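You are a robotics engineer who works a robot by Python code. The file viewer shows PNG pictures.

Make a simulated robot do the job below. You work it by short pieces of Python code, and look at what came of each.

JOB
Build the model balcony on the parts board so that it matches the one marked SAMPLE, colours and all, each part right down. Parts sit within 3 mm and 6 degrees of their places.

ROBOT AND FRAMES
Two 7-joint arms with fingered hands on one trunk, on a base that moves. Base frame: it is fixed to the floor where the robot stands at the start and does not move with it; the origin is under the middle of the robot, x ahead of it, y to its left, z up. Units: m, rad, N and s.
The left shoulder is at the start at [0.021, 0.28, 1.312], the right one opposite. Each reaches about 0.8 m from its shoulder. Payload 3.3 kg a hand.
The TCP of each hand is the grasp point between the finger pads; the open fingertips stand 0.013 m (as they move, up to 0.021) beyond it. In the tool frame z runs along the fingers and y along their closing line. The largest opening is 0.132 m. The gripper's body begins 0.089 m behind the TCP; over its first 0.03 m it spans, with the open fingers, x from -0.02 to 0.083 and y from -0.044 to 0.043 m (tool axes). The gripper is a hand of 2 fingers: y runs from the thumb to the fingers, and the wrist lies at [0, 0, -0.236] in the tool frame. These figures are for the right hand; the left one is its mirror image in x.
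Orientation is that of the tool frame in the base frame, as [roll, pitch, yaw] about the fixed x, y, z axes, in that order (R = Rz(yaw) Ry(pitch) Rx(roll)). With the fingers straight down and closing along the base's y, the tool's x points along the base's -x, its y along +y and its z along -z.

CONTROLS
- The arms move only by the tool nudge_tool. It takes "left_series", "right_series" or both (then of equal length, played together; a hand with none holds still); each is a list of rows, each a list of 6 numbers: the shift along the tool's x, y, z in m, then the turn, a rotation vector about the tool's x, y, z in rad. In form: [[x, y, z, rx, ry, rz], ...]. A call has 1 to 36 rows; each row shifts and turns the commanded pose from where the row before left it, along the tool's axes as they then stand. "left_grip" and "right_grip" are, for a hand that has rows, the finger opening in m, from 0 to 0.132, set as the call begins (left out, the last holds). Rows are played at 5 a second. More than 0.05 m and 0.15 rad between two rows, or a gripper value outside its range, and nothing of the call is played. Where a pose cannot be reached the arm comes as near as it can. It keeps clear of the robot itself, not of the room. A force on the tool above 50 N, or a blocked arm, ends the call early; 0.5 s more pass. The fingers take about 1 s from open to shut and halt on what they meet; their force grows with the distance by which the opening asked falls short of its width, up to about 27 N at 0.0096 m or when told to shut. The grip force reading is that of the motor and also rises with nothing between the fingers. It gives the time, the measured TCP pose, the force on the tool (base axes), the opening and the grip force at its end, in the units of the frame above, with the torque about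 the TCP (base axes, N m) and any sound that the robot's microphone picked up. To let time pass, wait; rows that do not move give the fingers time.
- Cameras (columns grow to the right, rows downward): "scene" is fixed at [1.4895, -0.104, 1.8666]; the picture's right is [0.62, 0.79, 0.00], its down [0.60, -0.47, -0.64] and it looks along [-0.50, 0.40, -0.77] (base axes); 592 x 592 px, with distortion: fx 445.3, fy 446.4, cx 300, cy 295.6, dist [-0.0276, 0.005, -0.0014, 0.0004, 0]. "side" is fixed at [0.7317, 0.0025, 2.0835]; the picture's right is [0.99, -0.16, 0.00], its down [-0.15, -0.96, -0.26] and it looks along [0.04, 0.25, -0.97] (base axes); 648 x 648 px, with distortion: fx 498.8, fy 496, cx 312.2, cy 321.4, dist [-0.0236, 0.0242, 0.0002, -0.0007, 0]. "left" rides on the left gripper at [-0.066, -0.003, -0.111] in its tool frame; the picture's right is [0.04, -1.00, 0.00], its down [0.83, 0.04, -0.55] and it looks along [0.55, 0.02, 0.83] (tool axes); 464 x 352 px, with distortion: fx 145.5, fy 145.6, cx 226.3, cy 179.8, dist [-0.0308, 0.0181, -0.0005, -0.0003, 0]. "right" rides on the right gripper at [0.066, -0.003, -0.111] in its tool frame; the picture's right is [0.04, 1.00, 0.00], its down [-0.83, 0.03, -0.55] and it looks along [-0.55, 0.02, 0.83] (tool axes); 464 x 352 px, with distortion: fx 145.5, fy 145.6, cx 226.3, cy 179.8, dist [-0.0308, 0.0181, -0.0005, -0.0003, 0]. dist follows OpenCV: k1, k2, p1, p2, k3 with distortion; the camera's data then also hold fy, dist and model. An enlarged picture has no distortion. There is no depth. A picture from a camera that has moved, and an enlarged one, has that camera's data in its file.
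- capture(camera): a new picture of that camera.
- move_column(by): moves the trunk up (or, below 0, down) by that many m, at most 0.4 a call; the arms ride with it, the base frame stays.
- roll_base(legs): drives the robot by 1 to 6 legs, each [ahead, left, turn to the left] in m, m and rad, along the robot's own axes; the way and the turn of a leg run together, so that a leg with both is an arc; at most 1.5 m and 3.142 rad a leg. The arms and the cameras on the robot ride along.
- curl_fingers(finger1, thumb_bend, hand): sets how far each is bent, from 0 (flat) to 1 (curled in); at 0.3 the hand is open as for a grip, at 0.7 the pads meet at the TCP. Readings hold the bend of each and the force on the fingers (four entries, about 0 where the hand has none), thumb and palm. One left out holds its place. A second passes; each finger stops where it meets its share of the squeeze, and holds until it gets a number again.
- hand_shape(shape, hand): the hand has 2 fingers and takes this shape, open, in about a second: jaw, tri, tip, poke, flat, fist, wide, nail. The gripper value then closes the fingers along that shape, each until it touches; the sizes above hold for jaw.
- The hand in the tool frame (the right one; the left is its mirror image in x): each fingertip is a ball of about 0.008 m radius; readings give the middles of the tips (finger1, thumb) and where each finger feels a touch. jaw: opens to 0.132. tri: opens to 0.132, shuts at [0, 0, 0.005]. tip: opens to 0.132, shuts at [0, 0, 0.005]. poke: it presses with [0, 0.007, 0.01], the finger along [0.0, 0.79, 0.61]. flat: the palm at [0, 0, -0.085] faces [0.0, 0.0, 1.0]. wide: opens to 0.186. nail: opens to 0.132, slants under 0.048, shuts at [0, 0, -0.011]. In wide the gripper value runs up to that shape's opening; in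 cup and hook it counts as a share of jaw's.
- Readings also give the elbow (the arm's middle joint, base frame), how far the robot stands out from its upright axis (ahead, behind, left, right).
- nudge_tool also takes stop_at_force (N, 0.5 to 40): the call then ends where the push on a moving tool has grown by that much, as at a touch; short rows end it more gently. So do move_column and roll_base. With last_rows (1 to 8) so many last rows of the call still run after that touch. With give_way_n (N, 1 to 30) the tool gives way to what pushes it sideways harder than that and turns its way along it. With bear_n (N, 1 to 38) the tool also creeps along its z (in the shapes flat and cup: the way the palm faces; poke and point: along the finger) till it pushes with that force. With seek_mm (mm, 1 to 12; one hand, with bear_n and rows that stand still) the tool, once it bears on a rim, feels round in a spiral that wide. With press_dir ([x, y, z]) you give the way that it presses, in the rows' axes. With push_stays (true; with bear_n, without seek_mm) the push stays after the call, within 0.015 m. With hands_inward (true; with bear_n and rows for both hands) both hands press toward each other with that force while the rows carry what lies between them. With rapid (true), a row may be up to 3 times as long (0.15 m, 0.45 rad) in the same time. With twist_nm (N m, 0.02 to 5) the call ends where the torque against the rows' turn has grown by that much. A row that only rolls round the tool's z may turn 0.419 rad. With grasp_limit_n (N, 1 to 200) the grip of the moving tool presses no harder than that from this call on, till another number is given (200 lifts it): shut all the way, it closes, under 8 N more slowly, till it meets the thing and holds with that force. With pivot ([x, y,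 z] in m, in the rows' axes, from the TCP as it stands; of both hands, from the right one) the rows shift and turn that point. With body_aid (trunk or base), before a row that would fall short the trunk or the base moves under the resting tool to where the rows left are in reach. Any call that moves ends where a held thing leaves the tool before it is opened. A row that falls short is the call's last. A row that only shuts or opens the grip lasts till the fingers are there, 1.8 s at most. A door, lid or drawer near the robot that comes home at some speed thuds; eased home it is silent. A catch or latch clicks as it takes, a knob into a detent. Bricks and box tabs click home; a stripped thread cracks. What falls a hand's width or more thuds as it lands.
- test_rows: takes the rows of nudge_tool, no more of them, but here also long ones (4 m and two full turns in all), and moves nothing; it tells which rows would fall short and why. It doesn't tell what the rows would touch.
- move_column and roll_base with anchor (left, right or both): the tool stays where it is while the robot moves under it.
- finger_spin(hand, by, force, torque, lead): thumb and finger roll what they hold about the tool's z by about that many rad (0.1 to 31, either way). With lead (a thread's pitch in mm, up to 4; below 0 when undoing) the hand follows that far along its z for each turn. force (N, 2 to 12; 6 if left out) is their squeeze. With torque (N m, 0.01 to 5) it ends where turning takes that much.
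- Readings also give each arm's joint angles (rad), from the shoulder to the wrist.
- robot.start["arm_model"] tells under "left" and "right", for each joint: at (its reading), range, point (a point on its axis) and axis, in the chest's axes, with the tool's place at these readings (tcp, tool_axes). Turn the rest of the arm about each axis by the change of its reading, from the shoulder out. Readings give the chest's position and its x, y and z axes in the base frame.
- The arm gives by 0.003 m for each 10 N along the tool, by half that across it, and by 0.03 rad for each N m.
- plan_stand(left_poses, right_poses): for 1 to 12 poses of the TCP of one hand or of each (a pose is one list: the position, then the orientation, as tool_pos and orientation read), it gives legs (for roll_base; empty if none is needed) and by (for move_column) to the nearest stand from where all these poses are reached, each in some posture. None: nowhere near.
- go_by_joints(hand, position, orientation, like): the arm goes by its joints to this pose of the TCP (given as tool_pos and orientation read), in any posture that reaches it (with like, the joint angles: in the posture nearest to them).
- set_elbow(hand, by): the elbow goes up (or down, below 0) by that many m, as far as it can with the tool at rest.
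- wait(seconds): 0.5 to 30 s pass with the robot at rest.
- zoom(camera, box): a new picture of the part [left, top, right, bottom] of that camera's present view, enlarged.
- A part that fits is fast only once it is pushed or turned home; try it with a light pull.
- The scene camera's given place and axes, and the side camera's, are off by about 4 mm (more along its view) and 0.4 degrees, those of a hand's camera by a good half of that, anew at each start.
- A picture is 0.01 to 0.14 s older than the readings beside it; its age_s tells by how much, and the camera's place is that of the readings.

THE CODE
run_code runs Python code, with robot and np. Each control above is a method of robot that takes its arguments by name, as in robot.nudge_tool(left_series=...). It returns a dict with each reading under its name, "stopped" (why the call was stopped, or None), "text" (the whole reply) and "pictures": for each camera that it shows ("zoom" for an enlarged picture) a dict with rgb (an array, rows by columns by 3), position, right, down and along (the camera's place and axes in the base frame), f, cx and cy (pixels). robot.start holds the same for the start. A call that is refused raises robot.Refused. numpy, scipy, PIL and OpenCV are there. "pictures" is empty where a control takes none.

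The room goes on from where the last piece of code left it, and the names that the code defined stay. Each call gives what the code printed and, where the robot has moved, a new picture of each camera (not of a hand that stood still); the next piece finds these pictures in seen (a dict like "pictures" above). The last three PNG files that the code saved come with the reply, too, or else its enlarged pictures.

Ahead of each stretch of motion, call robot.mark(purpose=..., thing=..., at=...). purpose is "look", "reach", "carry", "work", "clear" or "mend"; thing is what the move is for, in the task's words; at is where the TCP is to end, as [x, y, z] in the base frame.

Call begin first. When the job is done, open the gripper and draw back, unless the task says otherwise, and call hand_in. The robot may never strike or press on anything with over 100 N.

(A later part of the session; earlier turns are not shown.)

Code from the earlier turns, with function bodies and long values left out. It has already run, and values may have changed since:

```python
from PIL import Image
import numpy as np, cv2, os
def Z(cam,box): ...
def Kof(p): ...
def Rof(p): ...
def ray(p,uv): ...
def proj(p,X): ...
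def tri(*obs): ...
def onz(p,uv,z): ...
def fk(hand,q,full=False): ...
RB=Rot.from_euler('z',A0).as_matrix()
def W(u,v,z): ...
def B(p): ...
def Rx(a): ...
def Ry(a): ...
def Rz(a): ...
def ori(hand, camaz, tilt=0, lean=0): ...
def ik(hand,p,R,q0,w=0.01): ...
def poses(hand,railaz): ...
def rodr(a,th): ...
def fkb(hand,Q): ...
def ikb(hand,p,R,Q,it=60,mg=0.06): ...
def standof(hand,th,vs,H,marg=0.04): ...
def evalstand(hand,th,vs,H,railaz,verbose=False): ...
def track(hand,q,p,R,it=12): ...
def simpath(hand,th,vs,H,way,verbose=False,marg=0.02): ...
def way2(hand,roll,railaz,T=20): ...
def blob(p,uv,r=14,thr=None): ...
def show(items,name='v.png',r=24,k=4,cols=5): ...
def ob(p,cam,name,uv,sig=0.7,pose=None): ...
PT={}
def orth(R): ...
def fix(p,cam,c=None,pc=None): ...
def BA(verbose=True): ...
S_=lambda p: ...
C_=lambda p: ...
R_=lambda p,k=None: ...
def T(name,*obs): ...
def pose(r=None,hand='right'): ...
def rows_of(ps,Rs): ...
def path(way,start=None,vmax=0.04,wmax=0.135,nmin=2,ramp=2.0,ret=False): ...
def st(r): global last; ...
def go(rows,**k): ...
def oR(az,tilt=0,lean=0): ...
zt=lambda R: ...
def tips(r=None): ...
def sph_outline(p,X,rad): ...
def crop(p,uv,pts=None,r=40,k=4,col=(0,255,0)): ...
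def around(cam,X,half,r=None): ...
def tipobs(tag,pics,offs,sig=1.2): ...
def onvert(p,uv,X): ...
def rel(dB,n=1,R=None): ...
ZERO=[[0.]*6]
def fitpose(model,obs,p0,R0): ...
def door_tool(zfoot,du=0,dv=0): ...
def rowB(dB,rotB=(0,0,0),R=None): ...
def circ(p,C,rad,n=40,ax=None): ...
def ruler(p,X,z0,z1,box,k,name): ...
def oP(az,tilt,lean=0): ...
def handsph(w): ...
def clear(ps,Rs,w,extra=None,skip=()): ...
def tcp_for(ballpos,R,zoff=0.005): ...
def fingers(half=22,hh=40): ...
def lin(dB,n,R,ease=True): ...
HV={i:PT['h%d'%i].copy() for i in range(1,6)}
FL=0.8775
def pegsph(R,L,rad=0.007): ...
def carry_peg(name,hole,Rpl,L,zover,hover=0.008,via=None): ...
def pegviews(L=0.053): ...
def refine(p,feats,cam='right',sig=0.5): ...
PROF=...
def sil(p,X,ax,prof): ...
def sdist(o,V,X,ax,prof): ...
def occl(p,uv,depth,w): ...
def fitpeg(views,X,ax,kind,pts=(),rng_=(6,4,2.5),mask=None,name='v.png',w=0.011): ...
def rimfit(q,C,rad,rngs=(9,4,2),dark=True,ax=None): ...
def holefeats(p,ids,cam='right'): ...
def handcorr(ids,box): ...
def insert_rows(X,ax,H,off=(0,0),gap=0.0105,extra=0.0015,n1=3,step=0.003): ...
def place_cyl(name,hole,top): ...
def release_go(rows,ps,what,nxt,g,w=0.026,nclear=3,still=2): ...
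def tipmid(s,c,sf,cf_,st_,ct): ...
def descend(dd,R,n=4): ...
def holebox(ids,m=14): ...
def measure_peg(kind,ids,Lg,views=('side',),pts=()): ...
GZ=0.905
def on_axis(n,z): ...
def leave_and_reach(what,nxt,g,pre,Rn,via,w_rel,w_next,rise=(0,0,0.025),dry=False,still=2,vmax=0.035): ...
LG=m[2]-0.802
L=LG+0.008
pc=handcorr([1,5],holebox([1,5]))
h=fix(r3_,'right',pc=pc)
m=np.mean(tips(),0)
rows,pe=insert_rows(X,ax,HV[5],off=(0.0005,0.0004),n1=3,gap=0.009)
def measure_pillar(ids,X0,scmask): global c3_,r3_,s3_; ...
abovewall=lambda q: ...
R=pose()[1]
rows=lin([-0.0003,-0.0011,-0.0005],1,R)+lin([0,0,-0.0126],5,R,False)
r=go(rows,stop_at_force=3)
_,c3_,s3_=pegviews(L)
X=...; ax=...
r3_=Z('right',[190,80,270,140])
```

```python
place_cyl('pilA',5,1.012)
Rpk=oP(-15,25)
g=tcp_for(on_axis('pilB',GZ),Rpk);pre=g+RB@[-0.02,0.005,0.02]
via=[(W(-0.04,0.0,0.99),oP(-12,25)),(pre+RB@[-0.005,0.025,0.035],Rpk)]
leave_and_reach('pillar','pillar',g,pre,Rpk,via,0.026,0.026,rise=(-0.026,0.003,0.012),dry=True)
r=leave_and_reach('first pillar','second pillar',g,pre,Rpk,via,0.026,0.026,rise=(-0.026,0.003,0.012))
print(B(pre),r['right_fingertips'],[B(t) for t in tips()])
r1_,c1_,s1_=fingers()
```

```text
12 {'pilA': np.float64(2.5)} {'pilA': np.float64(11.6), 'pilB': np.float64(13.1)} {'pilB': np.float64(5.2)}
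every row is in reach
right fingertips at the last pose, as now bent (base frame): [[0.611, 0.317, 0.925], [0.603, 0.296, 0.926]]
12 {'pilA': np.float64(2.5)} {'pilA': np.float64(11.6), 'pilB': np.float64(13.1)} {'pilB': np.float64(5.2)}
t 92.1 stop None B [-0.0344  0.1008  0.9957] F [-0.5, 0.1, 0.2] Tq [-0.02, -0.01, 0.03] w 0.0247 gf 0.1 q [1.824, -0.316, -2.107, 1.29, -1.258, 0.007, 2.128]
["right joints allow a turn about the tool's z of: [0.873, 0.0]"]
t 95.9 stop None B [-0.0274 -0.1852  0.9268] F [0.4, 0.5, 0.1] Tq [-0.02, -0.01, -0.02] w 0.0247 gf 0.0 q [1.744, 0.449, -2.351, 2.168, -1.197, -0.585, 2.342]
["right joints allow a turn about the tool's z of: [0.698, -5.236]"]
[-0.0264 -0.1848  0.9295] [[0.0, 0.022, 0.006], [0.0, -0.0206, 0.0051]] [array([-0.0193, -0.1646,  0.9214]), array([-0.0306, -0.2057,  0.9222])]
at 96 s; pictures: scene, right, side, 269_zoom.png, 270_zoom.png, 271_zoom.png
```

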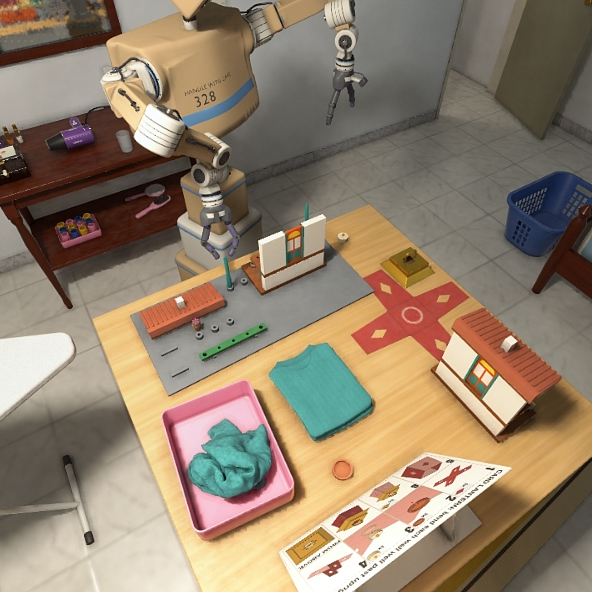

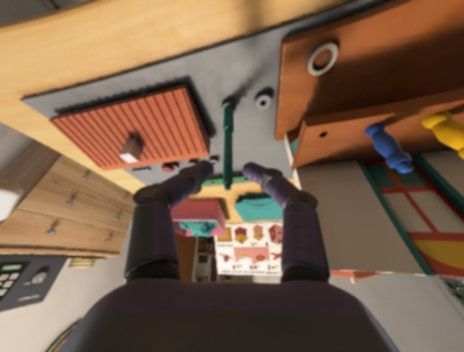

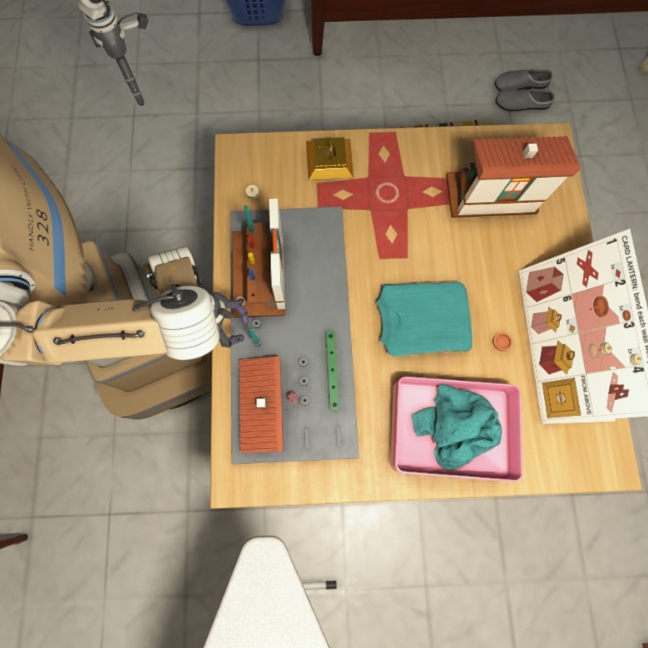

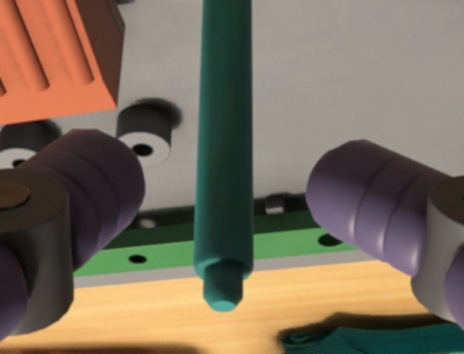

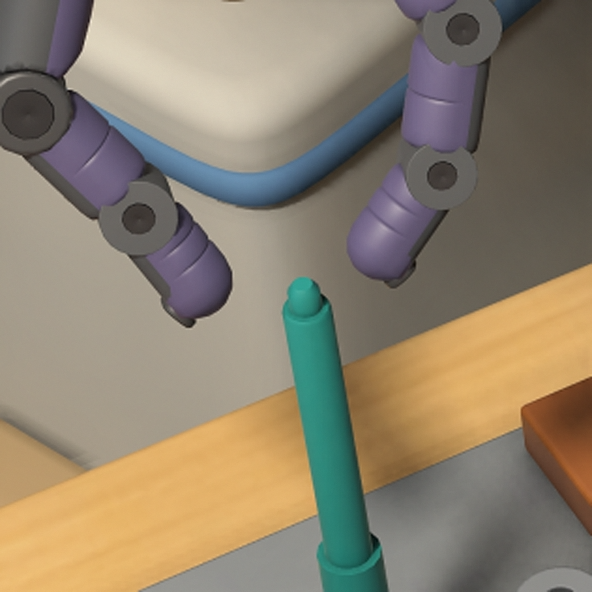

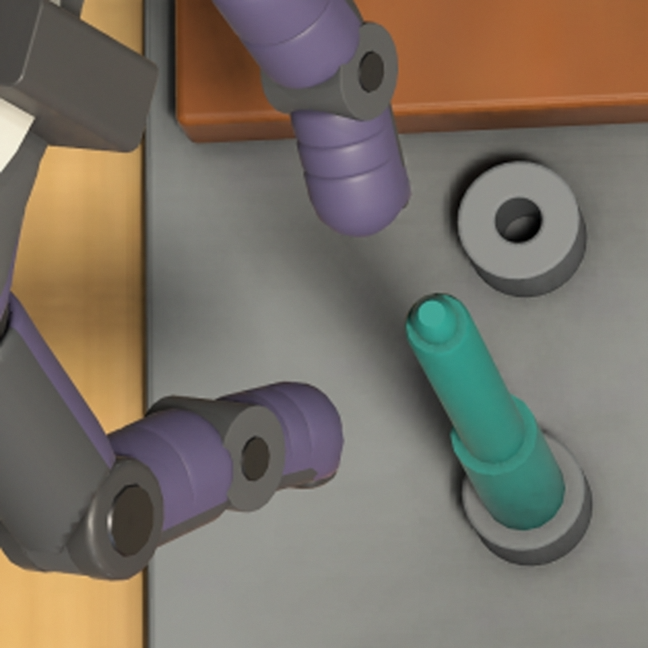

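```python
m=tipmid(s1_,c1_,(361,189),(382,245),(291,432),(197,283))
dd=B(on_axis('pilB',GZ))-m+[0.0005,-0.0005,0];print(dd)
r=go(lin(dd,4,Rpk)+ZERO)
r2_,c2_,s2_=fingers()
```

```text
finger [-0.0169 -0.166   0.9246] [0.0, 0.0]
thumb [-0.0289 -0.206   0.9234] [0.0, 0.0]
mid [-0.0229 -0.186   0.924 ] read [-0.0249 -0.1852  0.9218]
[ 0.019  -0.0049 -0.019 ]
t 97.2 stop None B [-0.0072 -0.1922  0.9115] F [-0.6, 0.2, -0.3] Tq [0.0, -0.02, -0.01] w 0.0247 gf 0.0 q [1.665, 0.546, -2.279, 2.066, -1.19, -0.611, 2.162]
["right joints allow a turn about the tool's z of: [0.873, -5.236]"]
at 97 s; pictures: scene, right, side, 275_zoom.png, 276_zoom.png, 277_zoom.png
```

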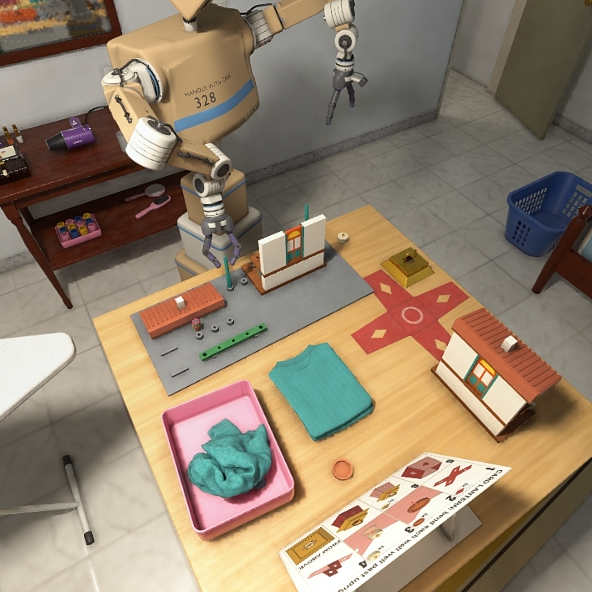

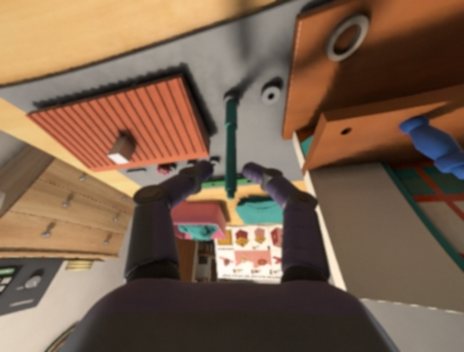

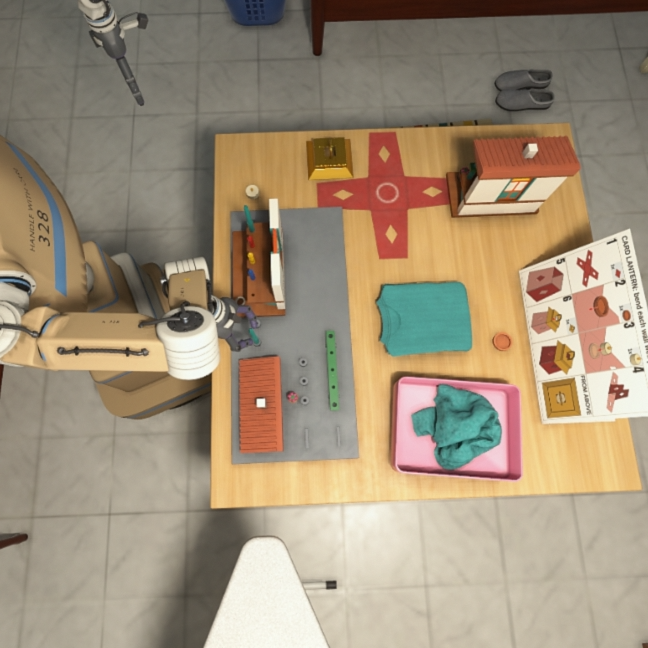

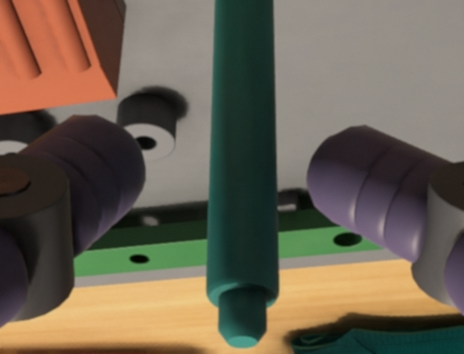

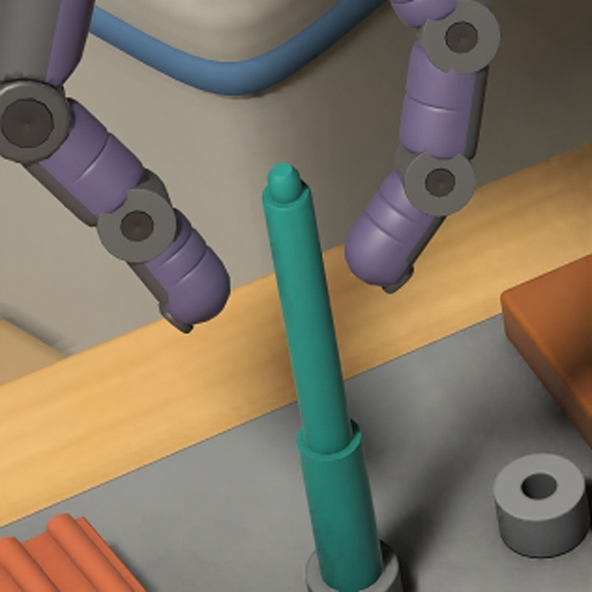

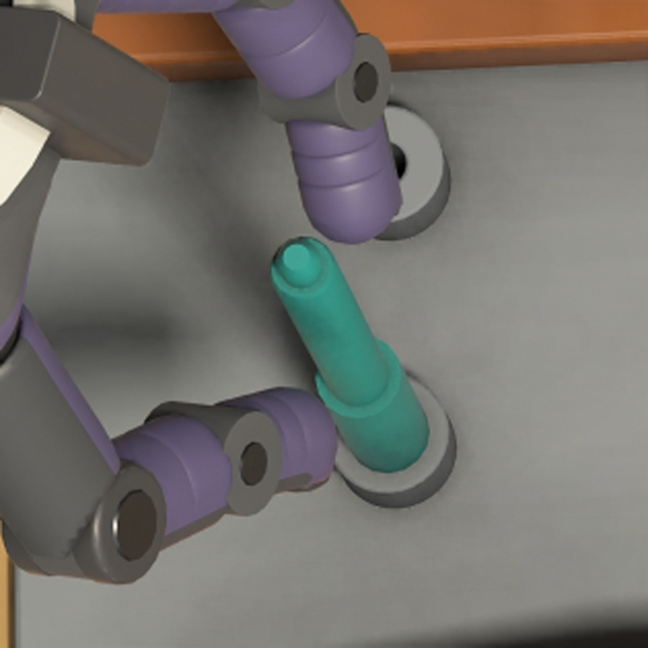

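```python
m=tipmid(s2_,c2_,(353,196),(380,251),(286,438),(194,288))
dd=B(on_axis('pilB',m[2]))-m;print(dd)
assert np.abs(dd).max()<0.004
r=go(lin(dd,1,Rpk))
r=go(ZERO,right_grip=0.0,grasp_limit_n=15)
print(r['right_fingertips'],r['right_finger forces'])
r2_,c2_,s2_=fingers()
LG=m[2]-0.802;L=LG+0.008
R1=oP(-15,25)
rows,tg,ps=carry_peg('pilB',1,R1,L,0,hover=0.006,via=[(W(-0.007,-0.165,1.0),R1),(W(-0.006,-0.105,1.028),R1),(W(-0.006,-0.087,1.015),R1)])
print(np.array([B(x) for x in ps]))
```

```text
finger [ 0.0016 -0.1729  0.9061] [0.0001, 0.0001]
thumb [-0.0102 -0.2133  0.9057] [0.0001, 0.0001]
mid [-0.0043 -0.1931  0.9059] read [-0.0048 -0.1921  0.9065]
[-0.0001  0.0028  0.    ]
t 97.8 stop None B [-0.0086 -0.1871  0.9095] F [-0.1, -0.9, 0.2] Tq [0.0, -0.01, 0.02] w 0.0247 gf 0.0 q [1.662, 0.531, -2.274, 2.059, -1.196, -0.606, 2.175]
["right joints allow a turn about the tool's z of: [0.873, -5.236]"]
t 99.1 stop None B [-0.0086 -0.1873  0.9094] F [0.7, 0.5, 0.0] Tq [0.0, -0.03, 0.03] w 0.006 gf 15.1 q [1.662, 0.531, -2.274, 2.059, -1.196, -0.607, 2.175]
["right joints allow a turn about the tool's z of: [0.873, -5.236]"]
[[-0.0004, 0.0097, 0.0055], [0.0003, -0.0113, 0.0043]] [14.8, 0.1, 0.0, 0.0, 14.8, 0.0]
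9 {'floor': np.float64(6.0), 'board': np.float64(2.0)}
[[-0.0086 -0.1873  0.9094]
 [-0.0086 -0.1873  0.9176]
 [-0.0086 -0.1873  0.936 ]
 [-0.0085 -0.1859  0.9646]
 [-0.0074 -0.172   0.9918]
 [-0.0065 -0.1493  1.0121]
 [-0.0061 -0.1215  1.0251]
 [-0.006  -0.0943  1.0234]
 [-0.0059 -0.0851  1.0081]
 [-0.0059 -0.0843  0.9999]]
at 99 s; pictures: scene, right, side, 282_zoom.png, 283_zoom.png, 284_zoom.png
```

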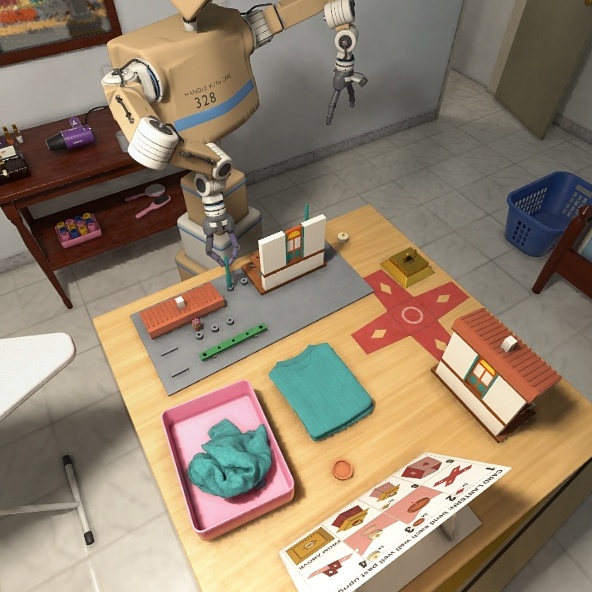

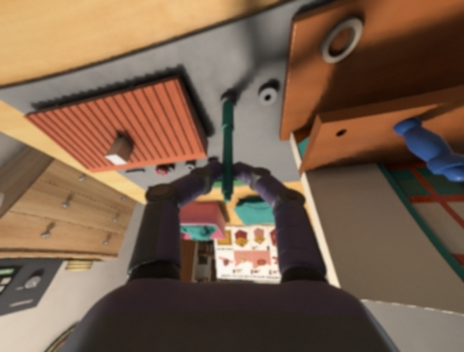

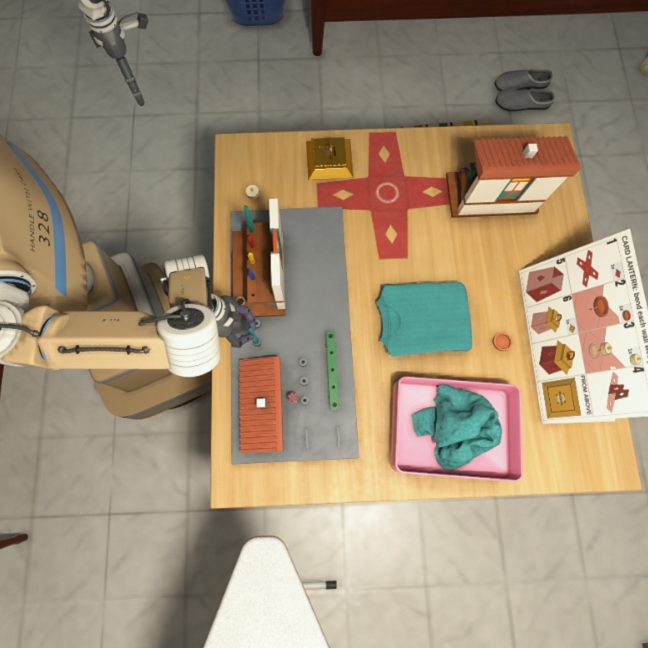

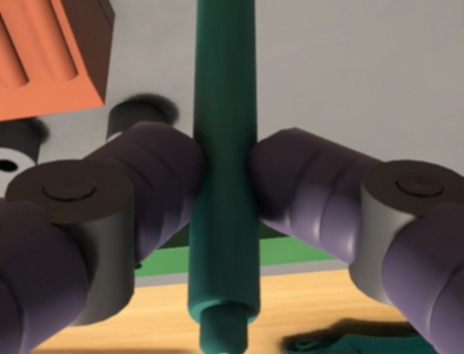

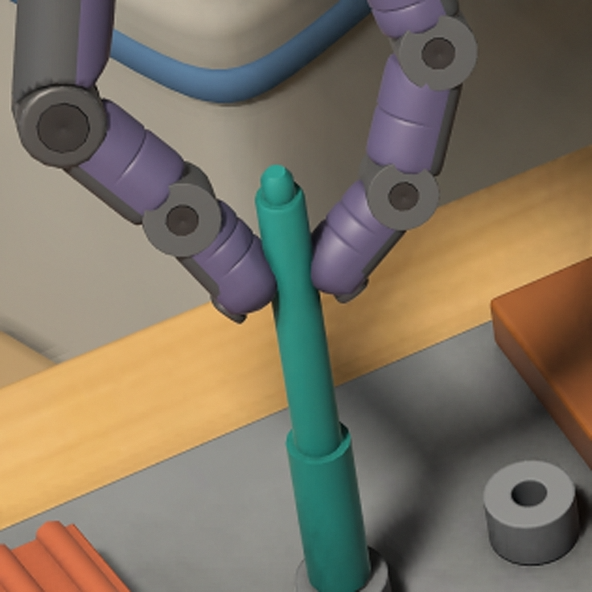

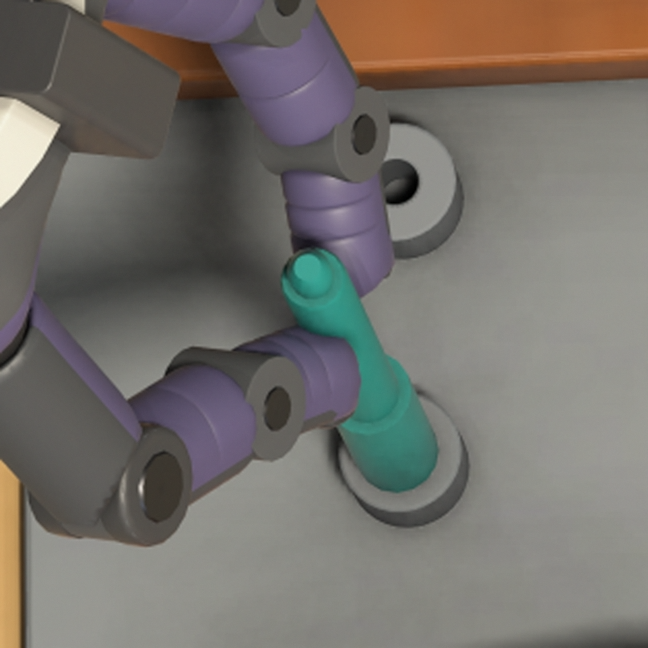

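```python
robot.mark(purpose='carry',thing='second pillar',at=list(map(float,tg-[0,0,0.014])))
r=go(rows+ZERO)
print(r['right_fingertips'],r['right_finger forces'],B(tg))
_,c3_,s3_=pegviews(L);r3_=Z('right',[160,84,296,204])
m=np.mean(tips(),0)
X,ax=fitpeg([S_(s3_),C_(c3_)],m-[0,0,LG],np.array([0,0,1.]),'pil',rng_=(14,8,5,3,2.5),w=0.007);print(B(HV[1]))
a=rimfit(S_(s3_),HV[1],0.0041);b=rimfit(C_(c3_),HV[1],0.0041);print(a,b,B(onz(S_(s3_),a[0],FL)),B(onz(C_(c3_),b[0],FL)))
Image.fromarray(np.hstack([cv2.resize(r3_['rgb'],(780,592)),c3_['rgb']])).save('w.png')
```

```text
t 102.1 stop None B [-0.0048 -0.0862  1.0008] F [0.3, 0.0, 0.3] Tq [0.04, -0.01, 0.02] w 0.006 gf 14.7 q [1.929, 0.227, -2.178, 1.984, -1.26, -0.202, 2.34]
["right joints allow a turn about the tool's z of: [0.698, -5.411]"]
[[-0.0004, 0.0097, 0.0055], [0.0003, -0.0113, 0.0043]] [14.8, 0.0, 0.0, 0.0, 14.8, 0.0] [-0.0059 -0.0843  0.9999]
median res mm 0.22036678831665638 shoulder [-0.0031 -0.0896  0.8947] axis [0.0158 0.0074 0.9998] tip [-0.0033 -0.0896  0.8867]
[-0.0038 -0.0849  0.8776]
(array([341.2222, 376.7054]), np.float64(12.84030639450106)) (array([313.0492, 406.0205]), np.float64(-0.055574833776151134)) [-0.0051 -0.0836  0.8775] [-0.0032 -0.0849  0.8775]
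at 102 s; pictures: scene, right, side, v.png, w.png
```

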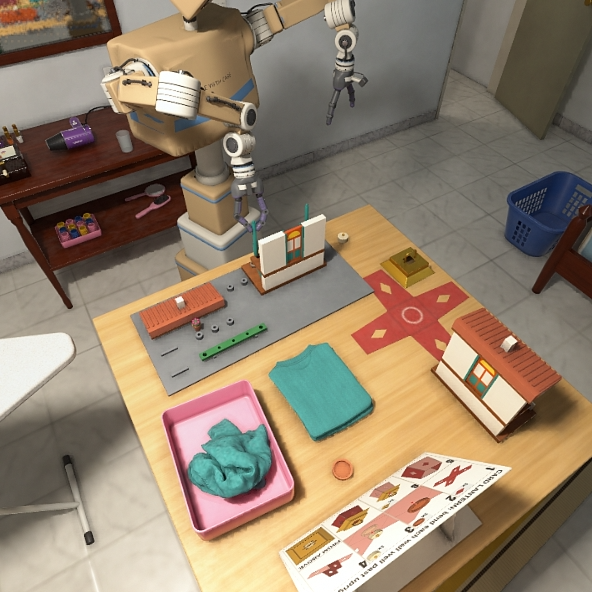

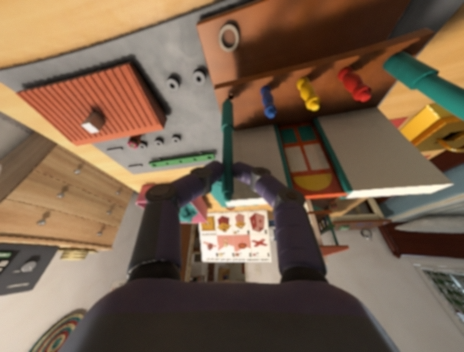

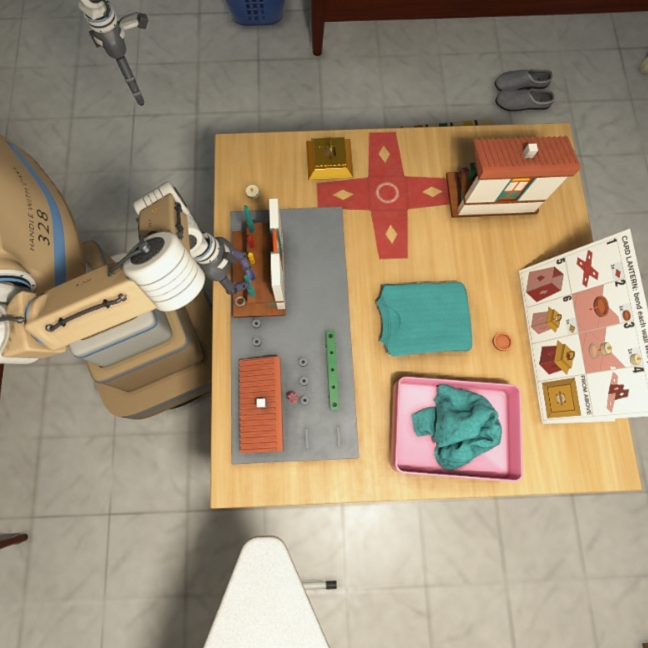

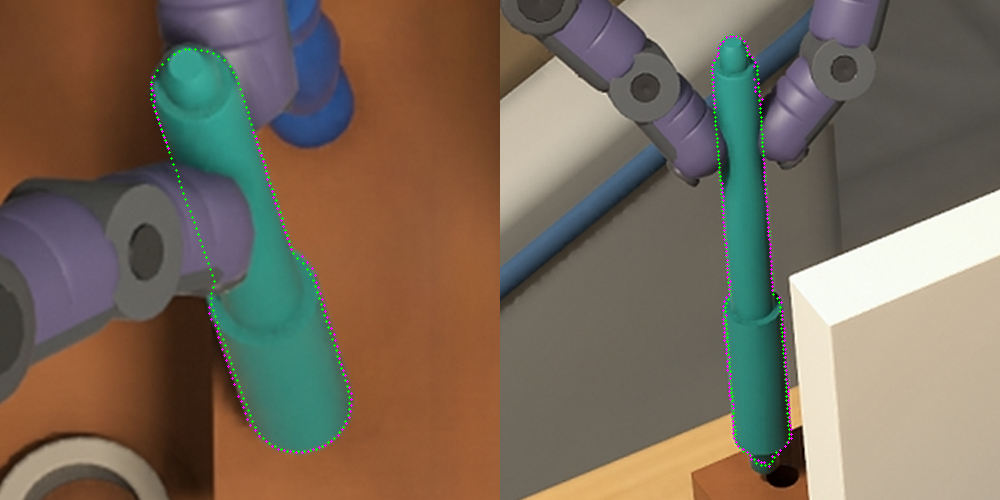

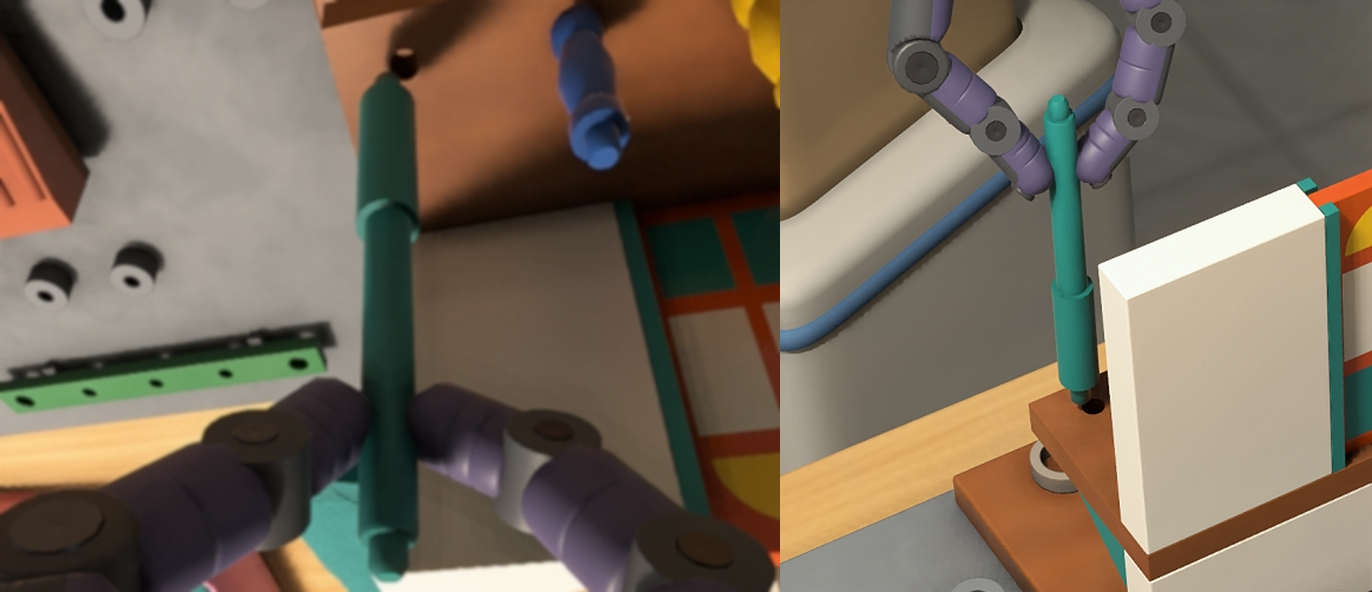

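```python
PROF['pil'][0,0]=-0.0115;PROF['pil'][1,0]=-0.008
rows,pe=insert_rows(X,ax,HV[1],off=(0.0005,-0.0004),n1=3,gap=0.013)
robot.mark(purpose='work',thing='second pillar',at=list(map(float,pe)))
r=go(rows[:3]+ZERO)
_,c3_,s3_=pegviews(L);r3_=Z('right',[190,76,270,136])
X,ax=fitpeg([S_(s3_),C_(c3_)],HV[1]+[0,0,0.015],np.array([0,0,1.]),'pil',rng_=(10,6,3,2.5),w=0.007);print(B(HV[1]))
cz=around('scene',HV[1]+[0,0,0.005],14)
Image.fromarray(np.hstack([cv2.resize(r3_['rgb'],(780,592)),cz['rgb']])).save('w.png')
```

```text
end [-0.0066 -0.0827  0.9822]
t 103.0 stop None B [-0.0071 -0.0821  0.9983] F [-0.2, -0.1, 0.1] Tq [-0.04, 0.0, 0.0] w 0.006 gf 15.1 q [1.918, 0.204, -2.176, 1.984, -1.267, -0.22, 2.368]
["right joints allow a turn about the tool's z of: [0.698, -5.411]"]
median res mm 0.1624883926063629 shoulder [-0.004  -0.0844  0.8926] axis [0.0048 0.0054 1.    ] tip [-0.0041 -0.0845  0.8811]
[-0.0038 -0.0849  0.8776]
at 103 s; pictures: scene, right, side, v.png, w.png
```

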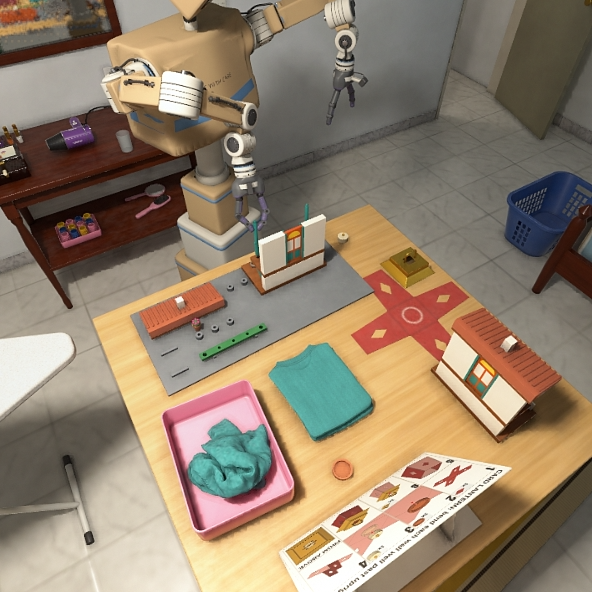

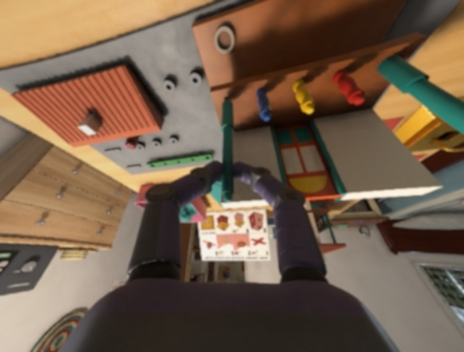

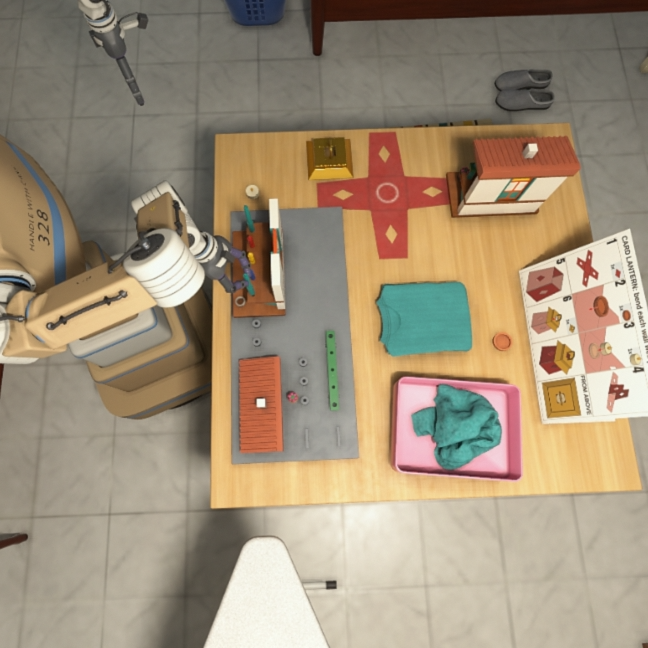

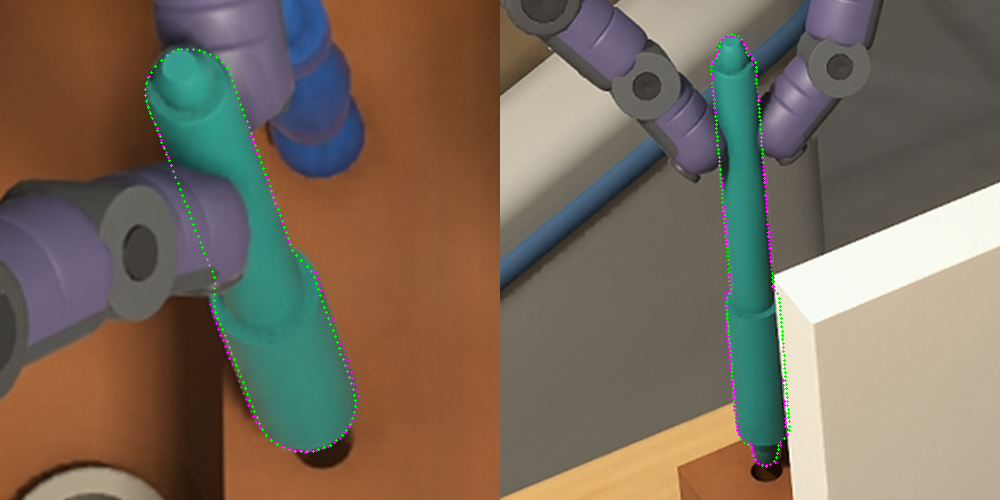

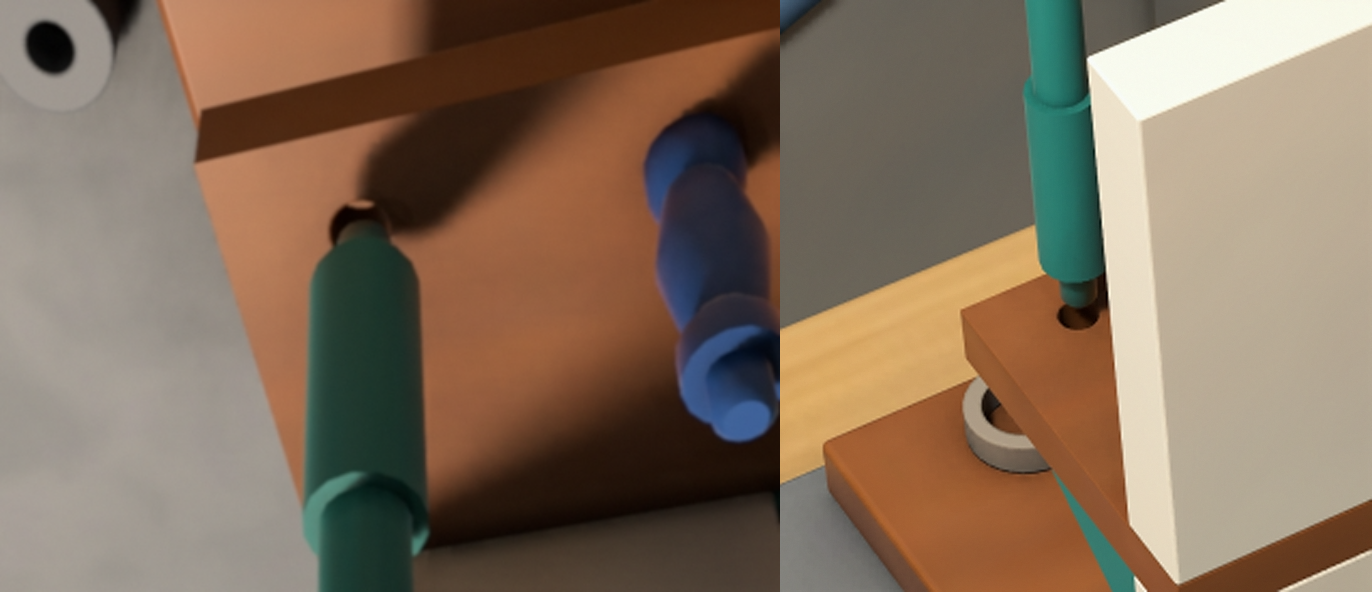

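```python
R=pose()[1]
rows=lin([0.0006,-0.0004,-0.0008],1,R)+lin([0,0,-0.016],6,R,False)
r=go(rows,stop_at_force=4)
_,c3_,s3_=pegviews(L);r3_=Z('right',[190,76,270,136])
X,ax=fitpeg([S_(s3_),C_(c3_)],HV[1]+[0,0,0.001],np.array([0,0,1.]),'pil',rng_=(10,6,3,2.5),w=0.007);print(B(HV[1]))
cz=around('scene',HV[1]+[0,0,0.005],14)
Image.fromarray(np.hstack([cv2.resize(r3_['rgb'],(780,592)),cz['rgb']])).save('w.png')
cpot=around('scene',W(0.085,-0.3425,0.81),12);spot=around('side',W(0.085,-0.3425,0.81),12)
Image.fromarray(np.hstack([cv2.resize(cpot['rgb'],(648,648)),spot['rgb']])).save('p.png')
```

```text
t 104.9 stop None B [-0.0063 -0.0829  0.9839] F [0.0, -0.7, 2.4] Tq [-0.02, -0.04, -0.01] w 0.0061 gf 15.3 q [1.883, 0.19, -2.218, 1.963, -1.227, -0.264, 2.37]
["right joints allow a turn about the tool's z of: [0.698, -5.411]"]
median res mm 0.138270540055164 shoulder [-0.0032 -0.0848  0.8774] axis [0.0051 0.0044 1.    ] tip [-0.0032 -0.0849  0.8659]
[-0.0038 -0.0849  0.8776]
at 105 s; pictures: scene, right, side, v.png, w.png, p.png
```

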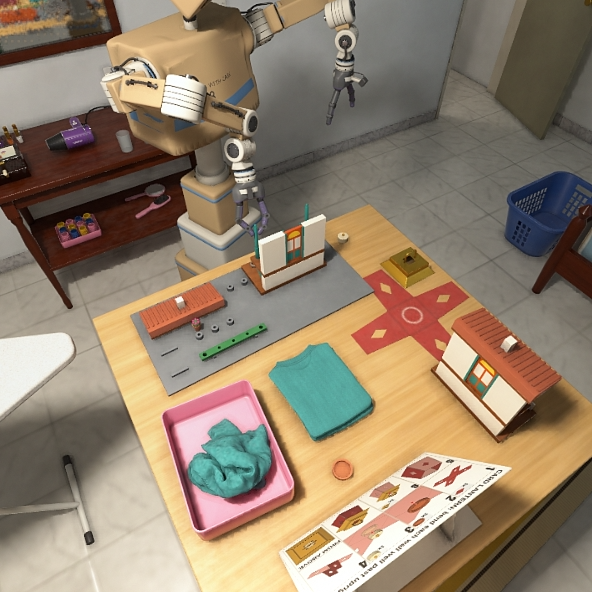

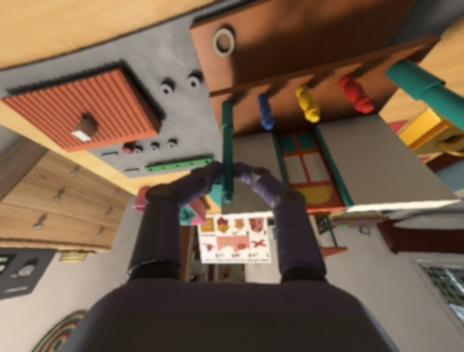

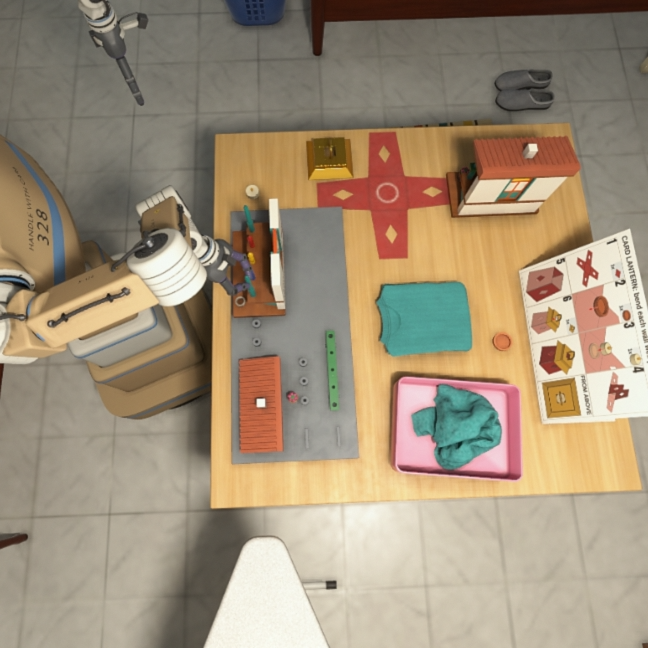

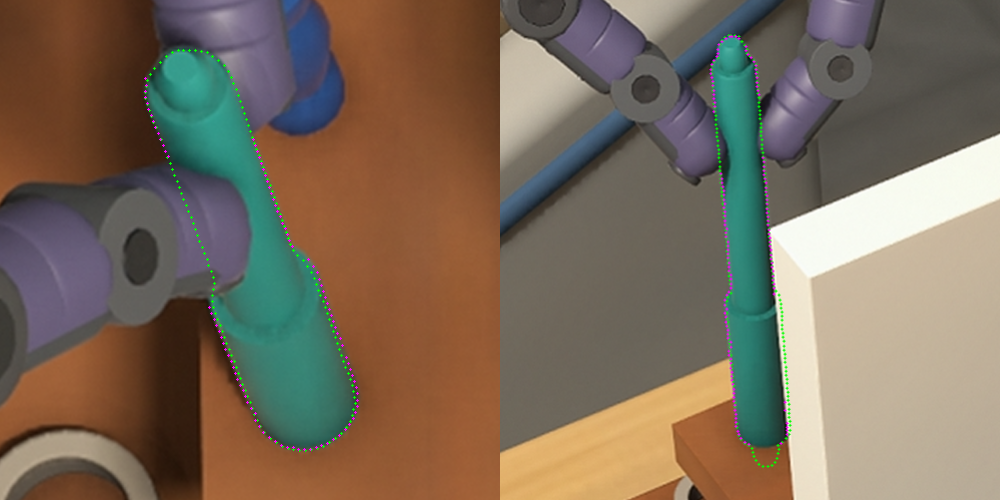

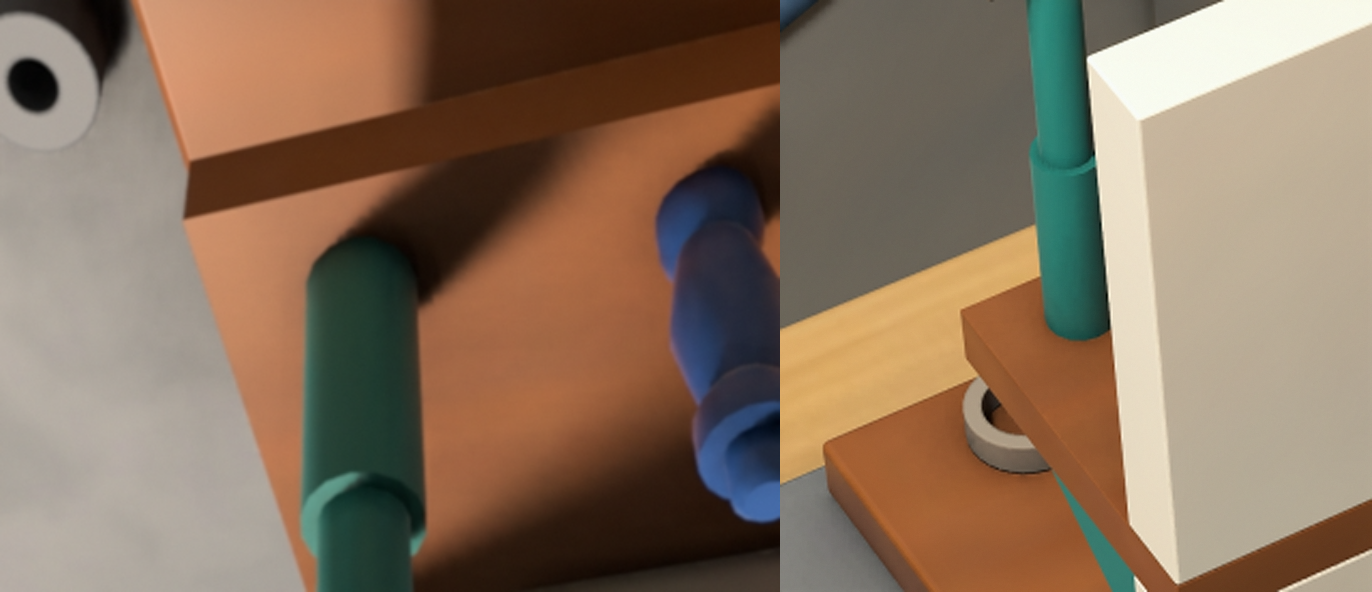

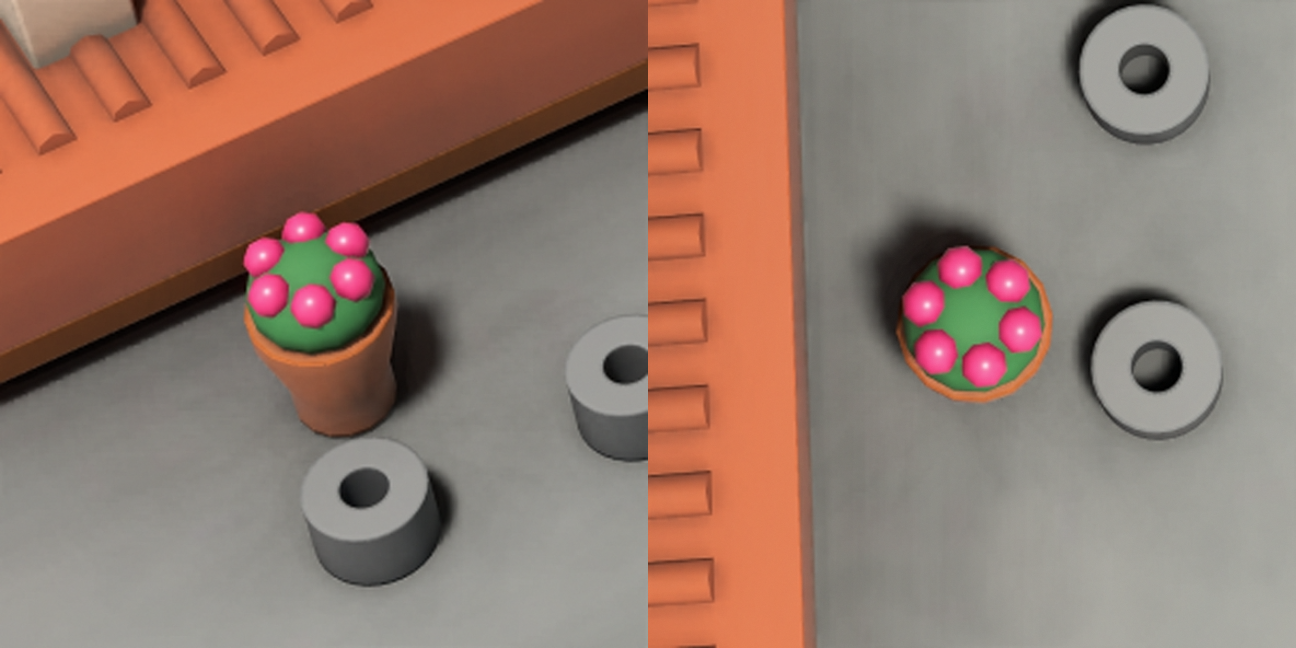

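```python
place_cyl('pilB',1,1.012)
pt=T('flower centre',(S_(spot),(324.5,316)),(C_(cpot),(307.5*592/648,267*592/648)))
fl=T('flower a',(S_(spot),(372,329)),(C_(cpot),(313*592/648,306*592/648)))
fl2=T('flower opp',(S_(spot),(276,302)),(C_(cpot),(303*592/648,231*592/648)))
print('flower azimuth',np.degrees(np.arctan2(*(B(fl)-B(fl2))[1::-1])))
PROF['pot']=np.array([[0,8.7],[8,8.9],[22,13.0],[22.01,11.5],[26,11.7],[31,10.3],[35,10.5],[38,8]])/1000
Xp,axp=fitpeg([C_(cpot),S_(spot)],np.r_[pt[:2],0.790],np.array([0,0,1.]),'pot',rng_=(10,6,4),name='p.png')
sr=around('side',PT['ring'],10);cr=around('scene',PT['ring'],10)
print(B(PT['ring']))
Image.fromarray(np.hstack([crop(q,proj(q,PT['ring'])[0],np.r_[circ(q,PT['ring'],0.0095),circ(q,PT['ring'],0.0135),circ(q,PT['ring']-[0,0,0.007],0.0135)],r=250,k=1) for q in(S_(sr),C_(cr))])).save('r.png')
sm=Z('side',[455,165,477,187]);Image.fromarray(sm['rgb']).save('s.png')
```

```text
flower centre [ 0.086  -0.3429  0.8279] [0.0001, 0.0001]
flower a [ 0.0937 -0.3453  0.8273] [0.0, 0.0]
flower opp [ 0.0781 -0.3403  0.8276] [0.0, 0.0]
flower azimuth -17.950376966710273
median res mm 0.13794096687629218 shoulder [ 0.0878 -0.343   0.7906] axis [-0.0963  0.0178  0.9952] tip [ 0.0878 -0.343   0.7906]
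[-0.046  -0.0798  0.811 ]
at 105 s; pictures: p.png, r.png, s.png
```

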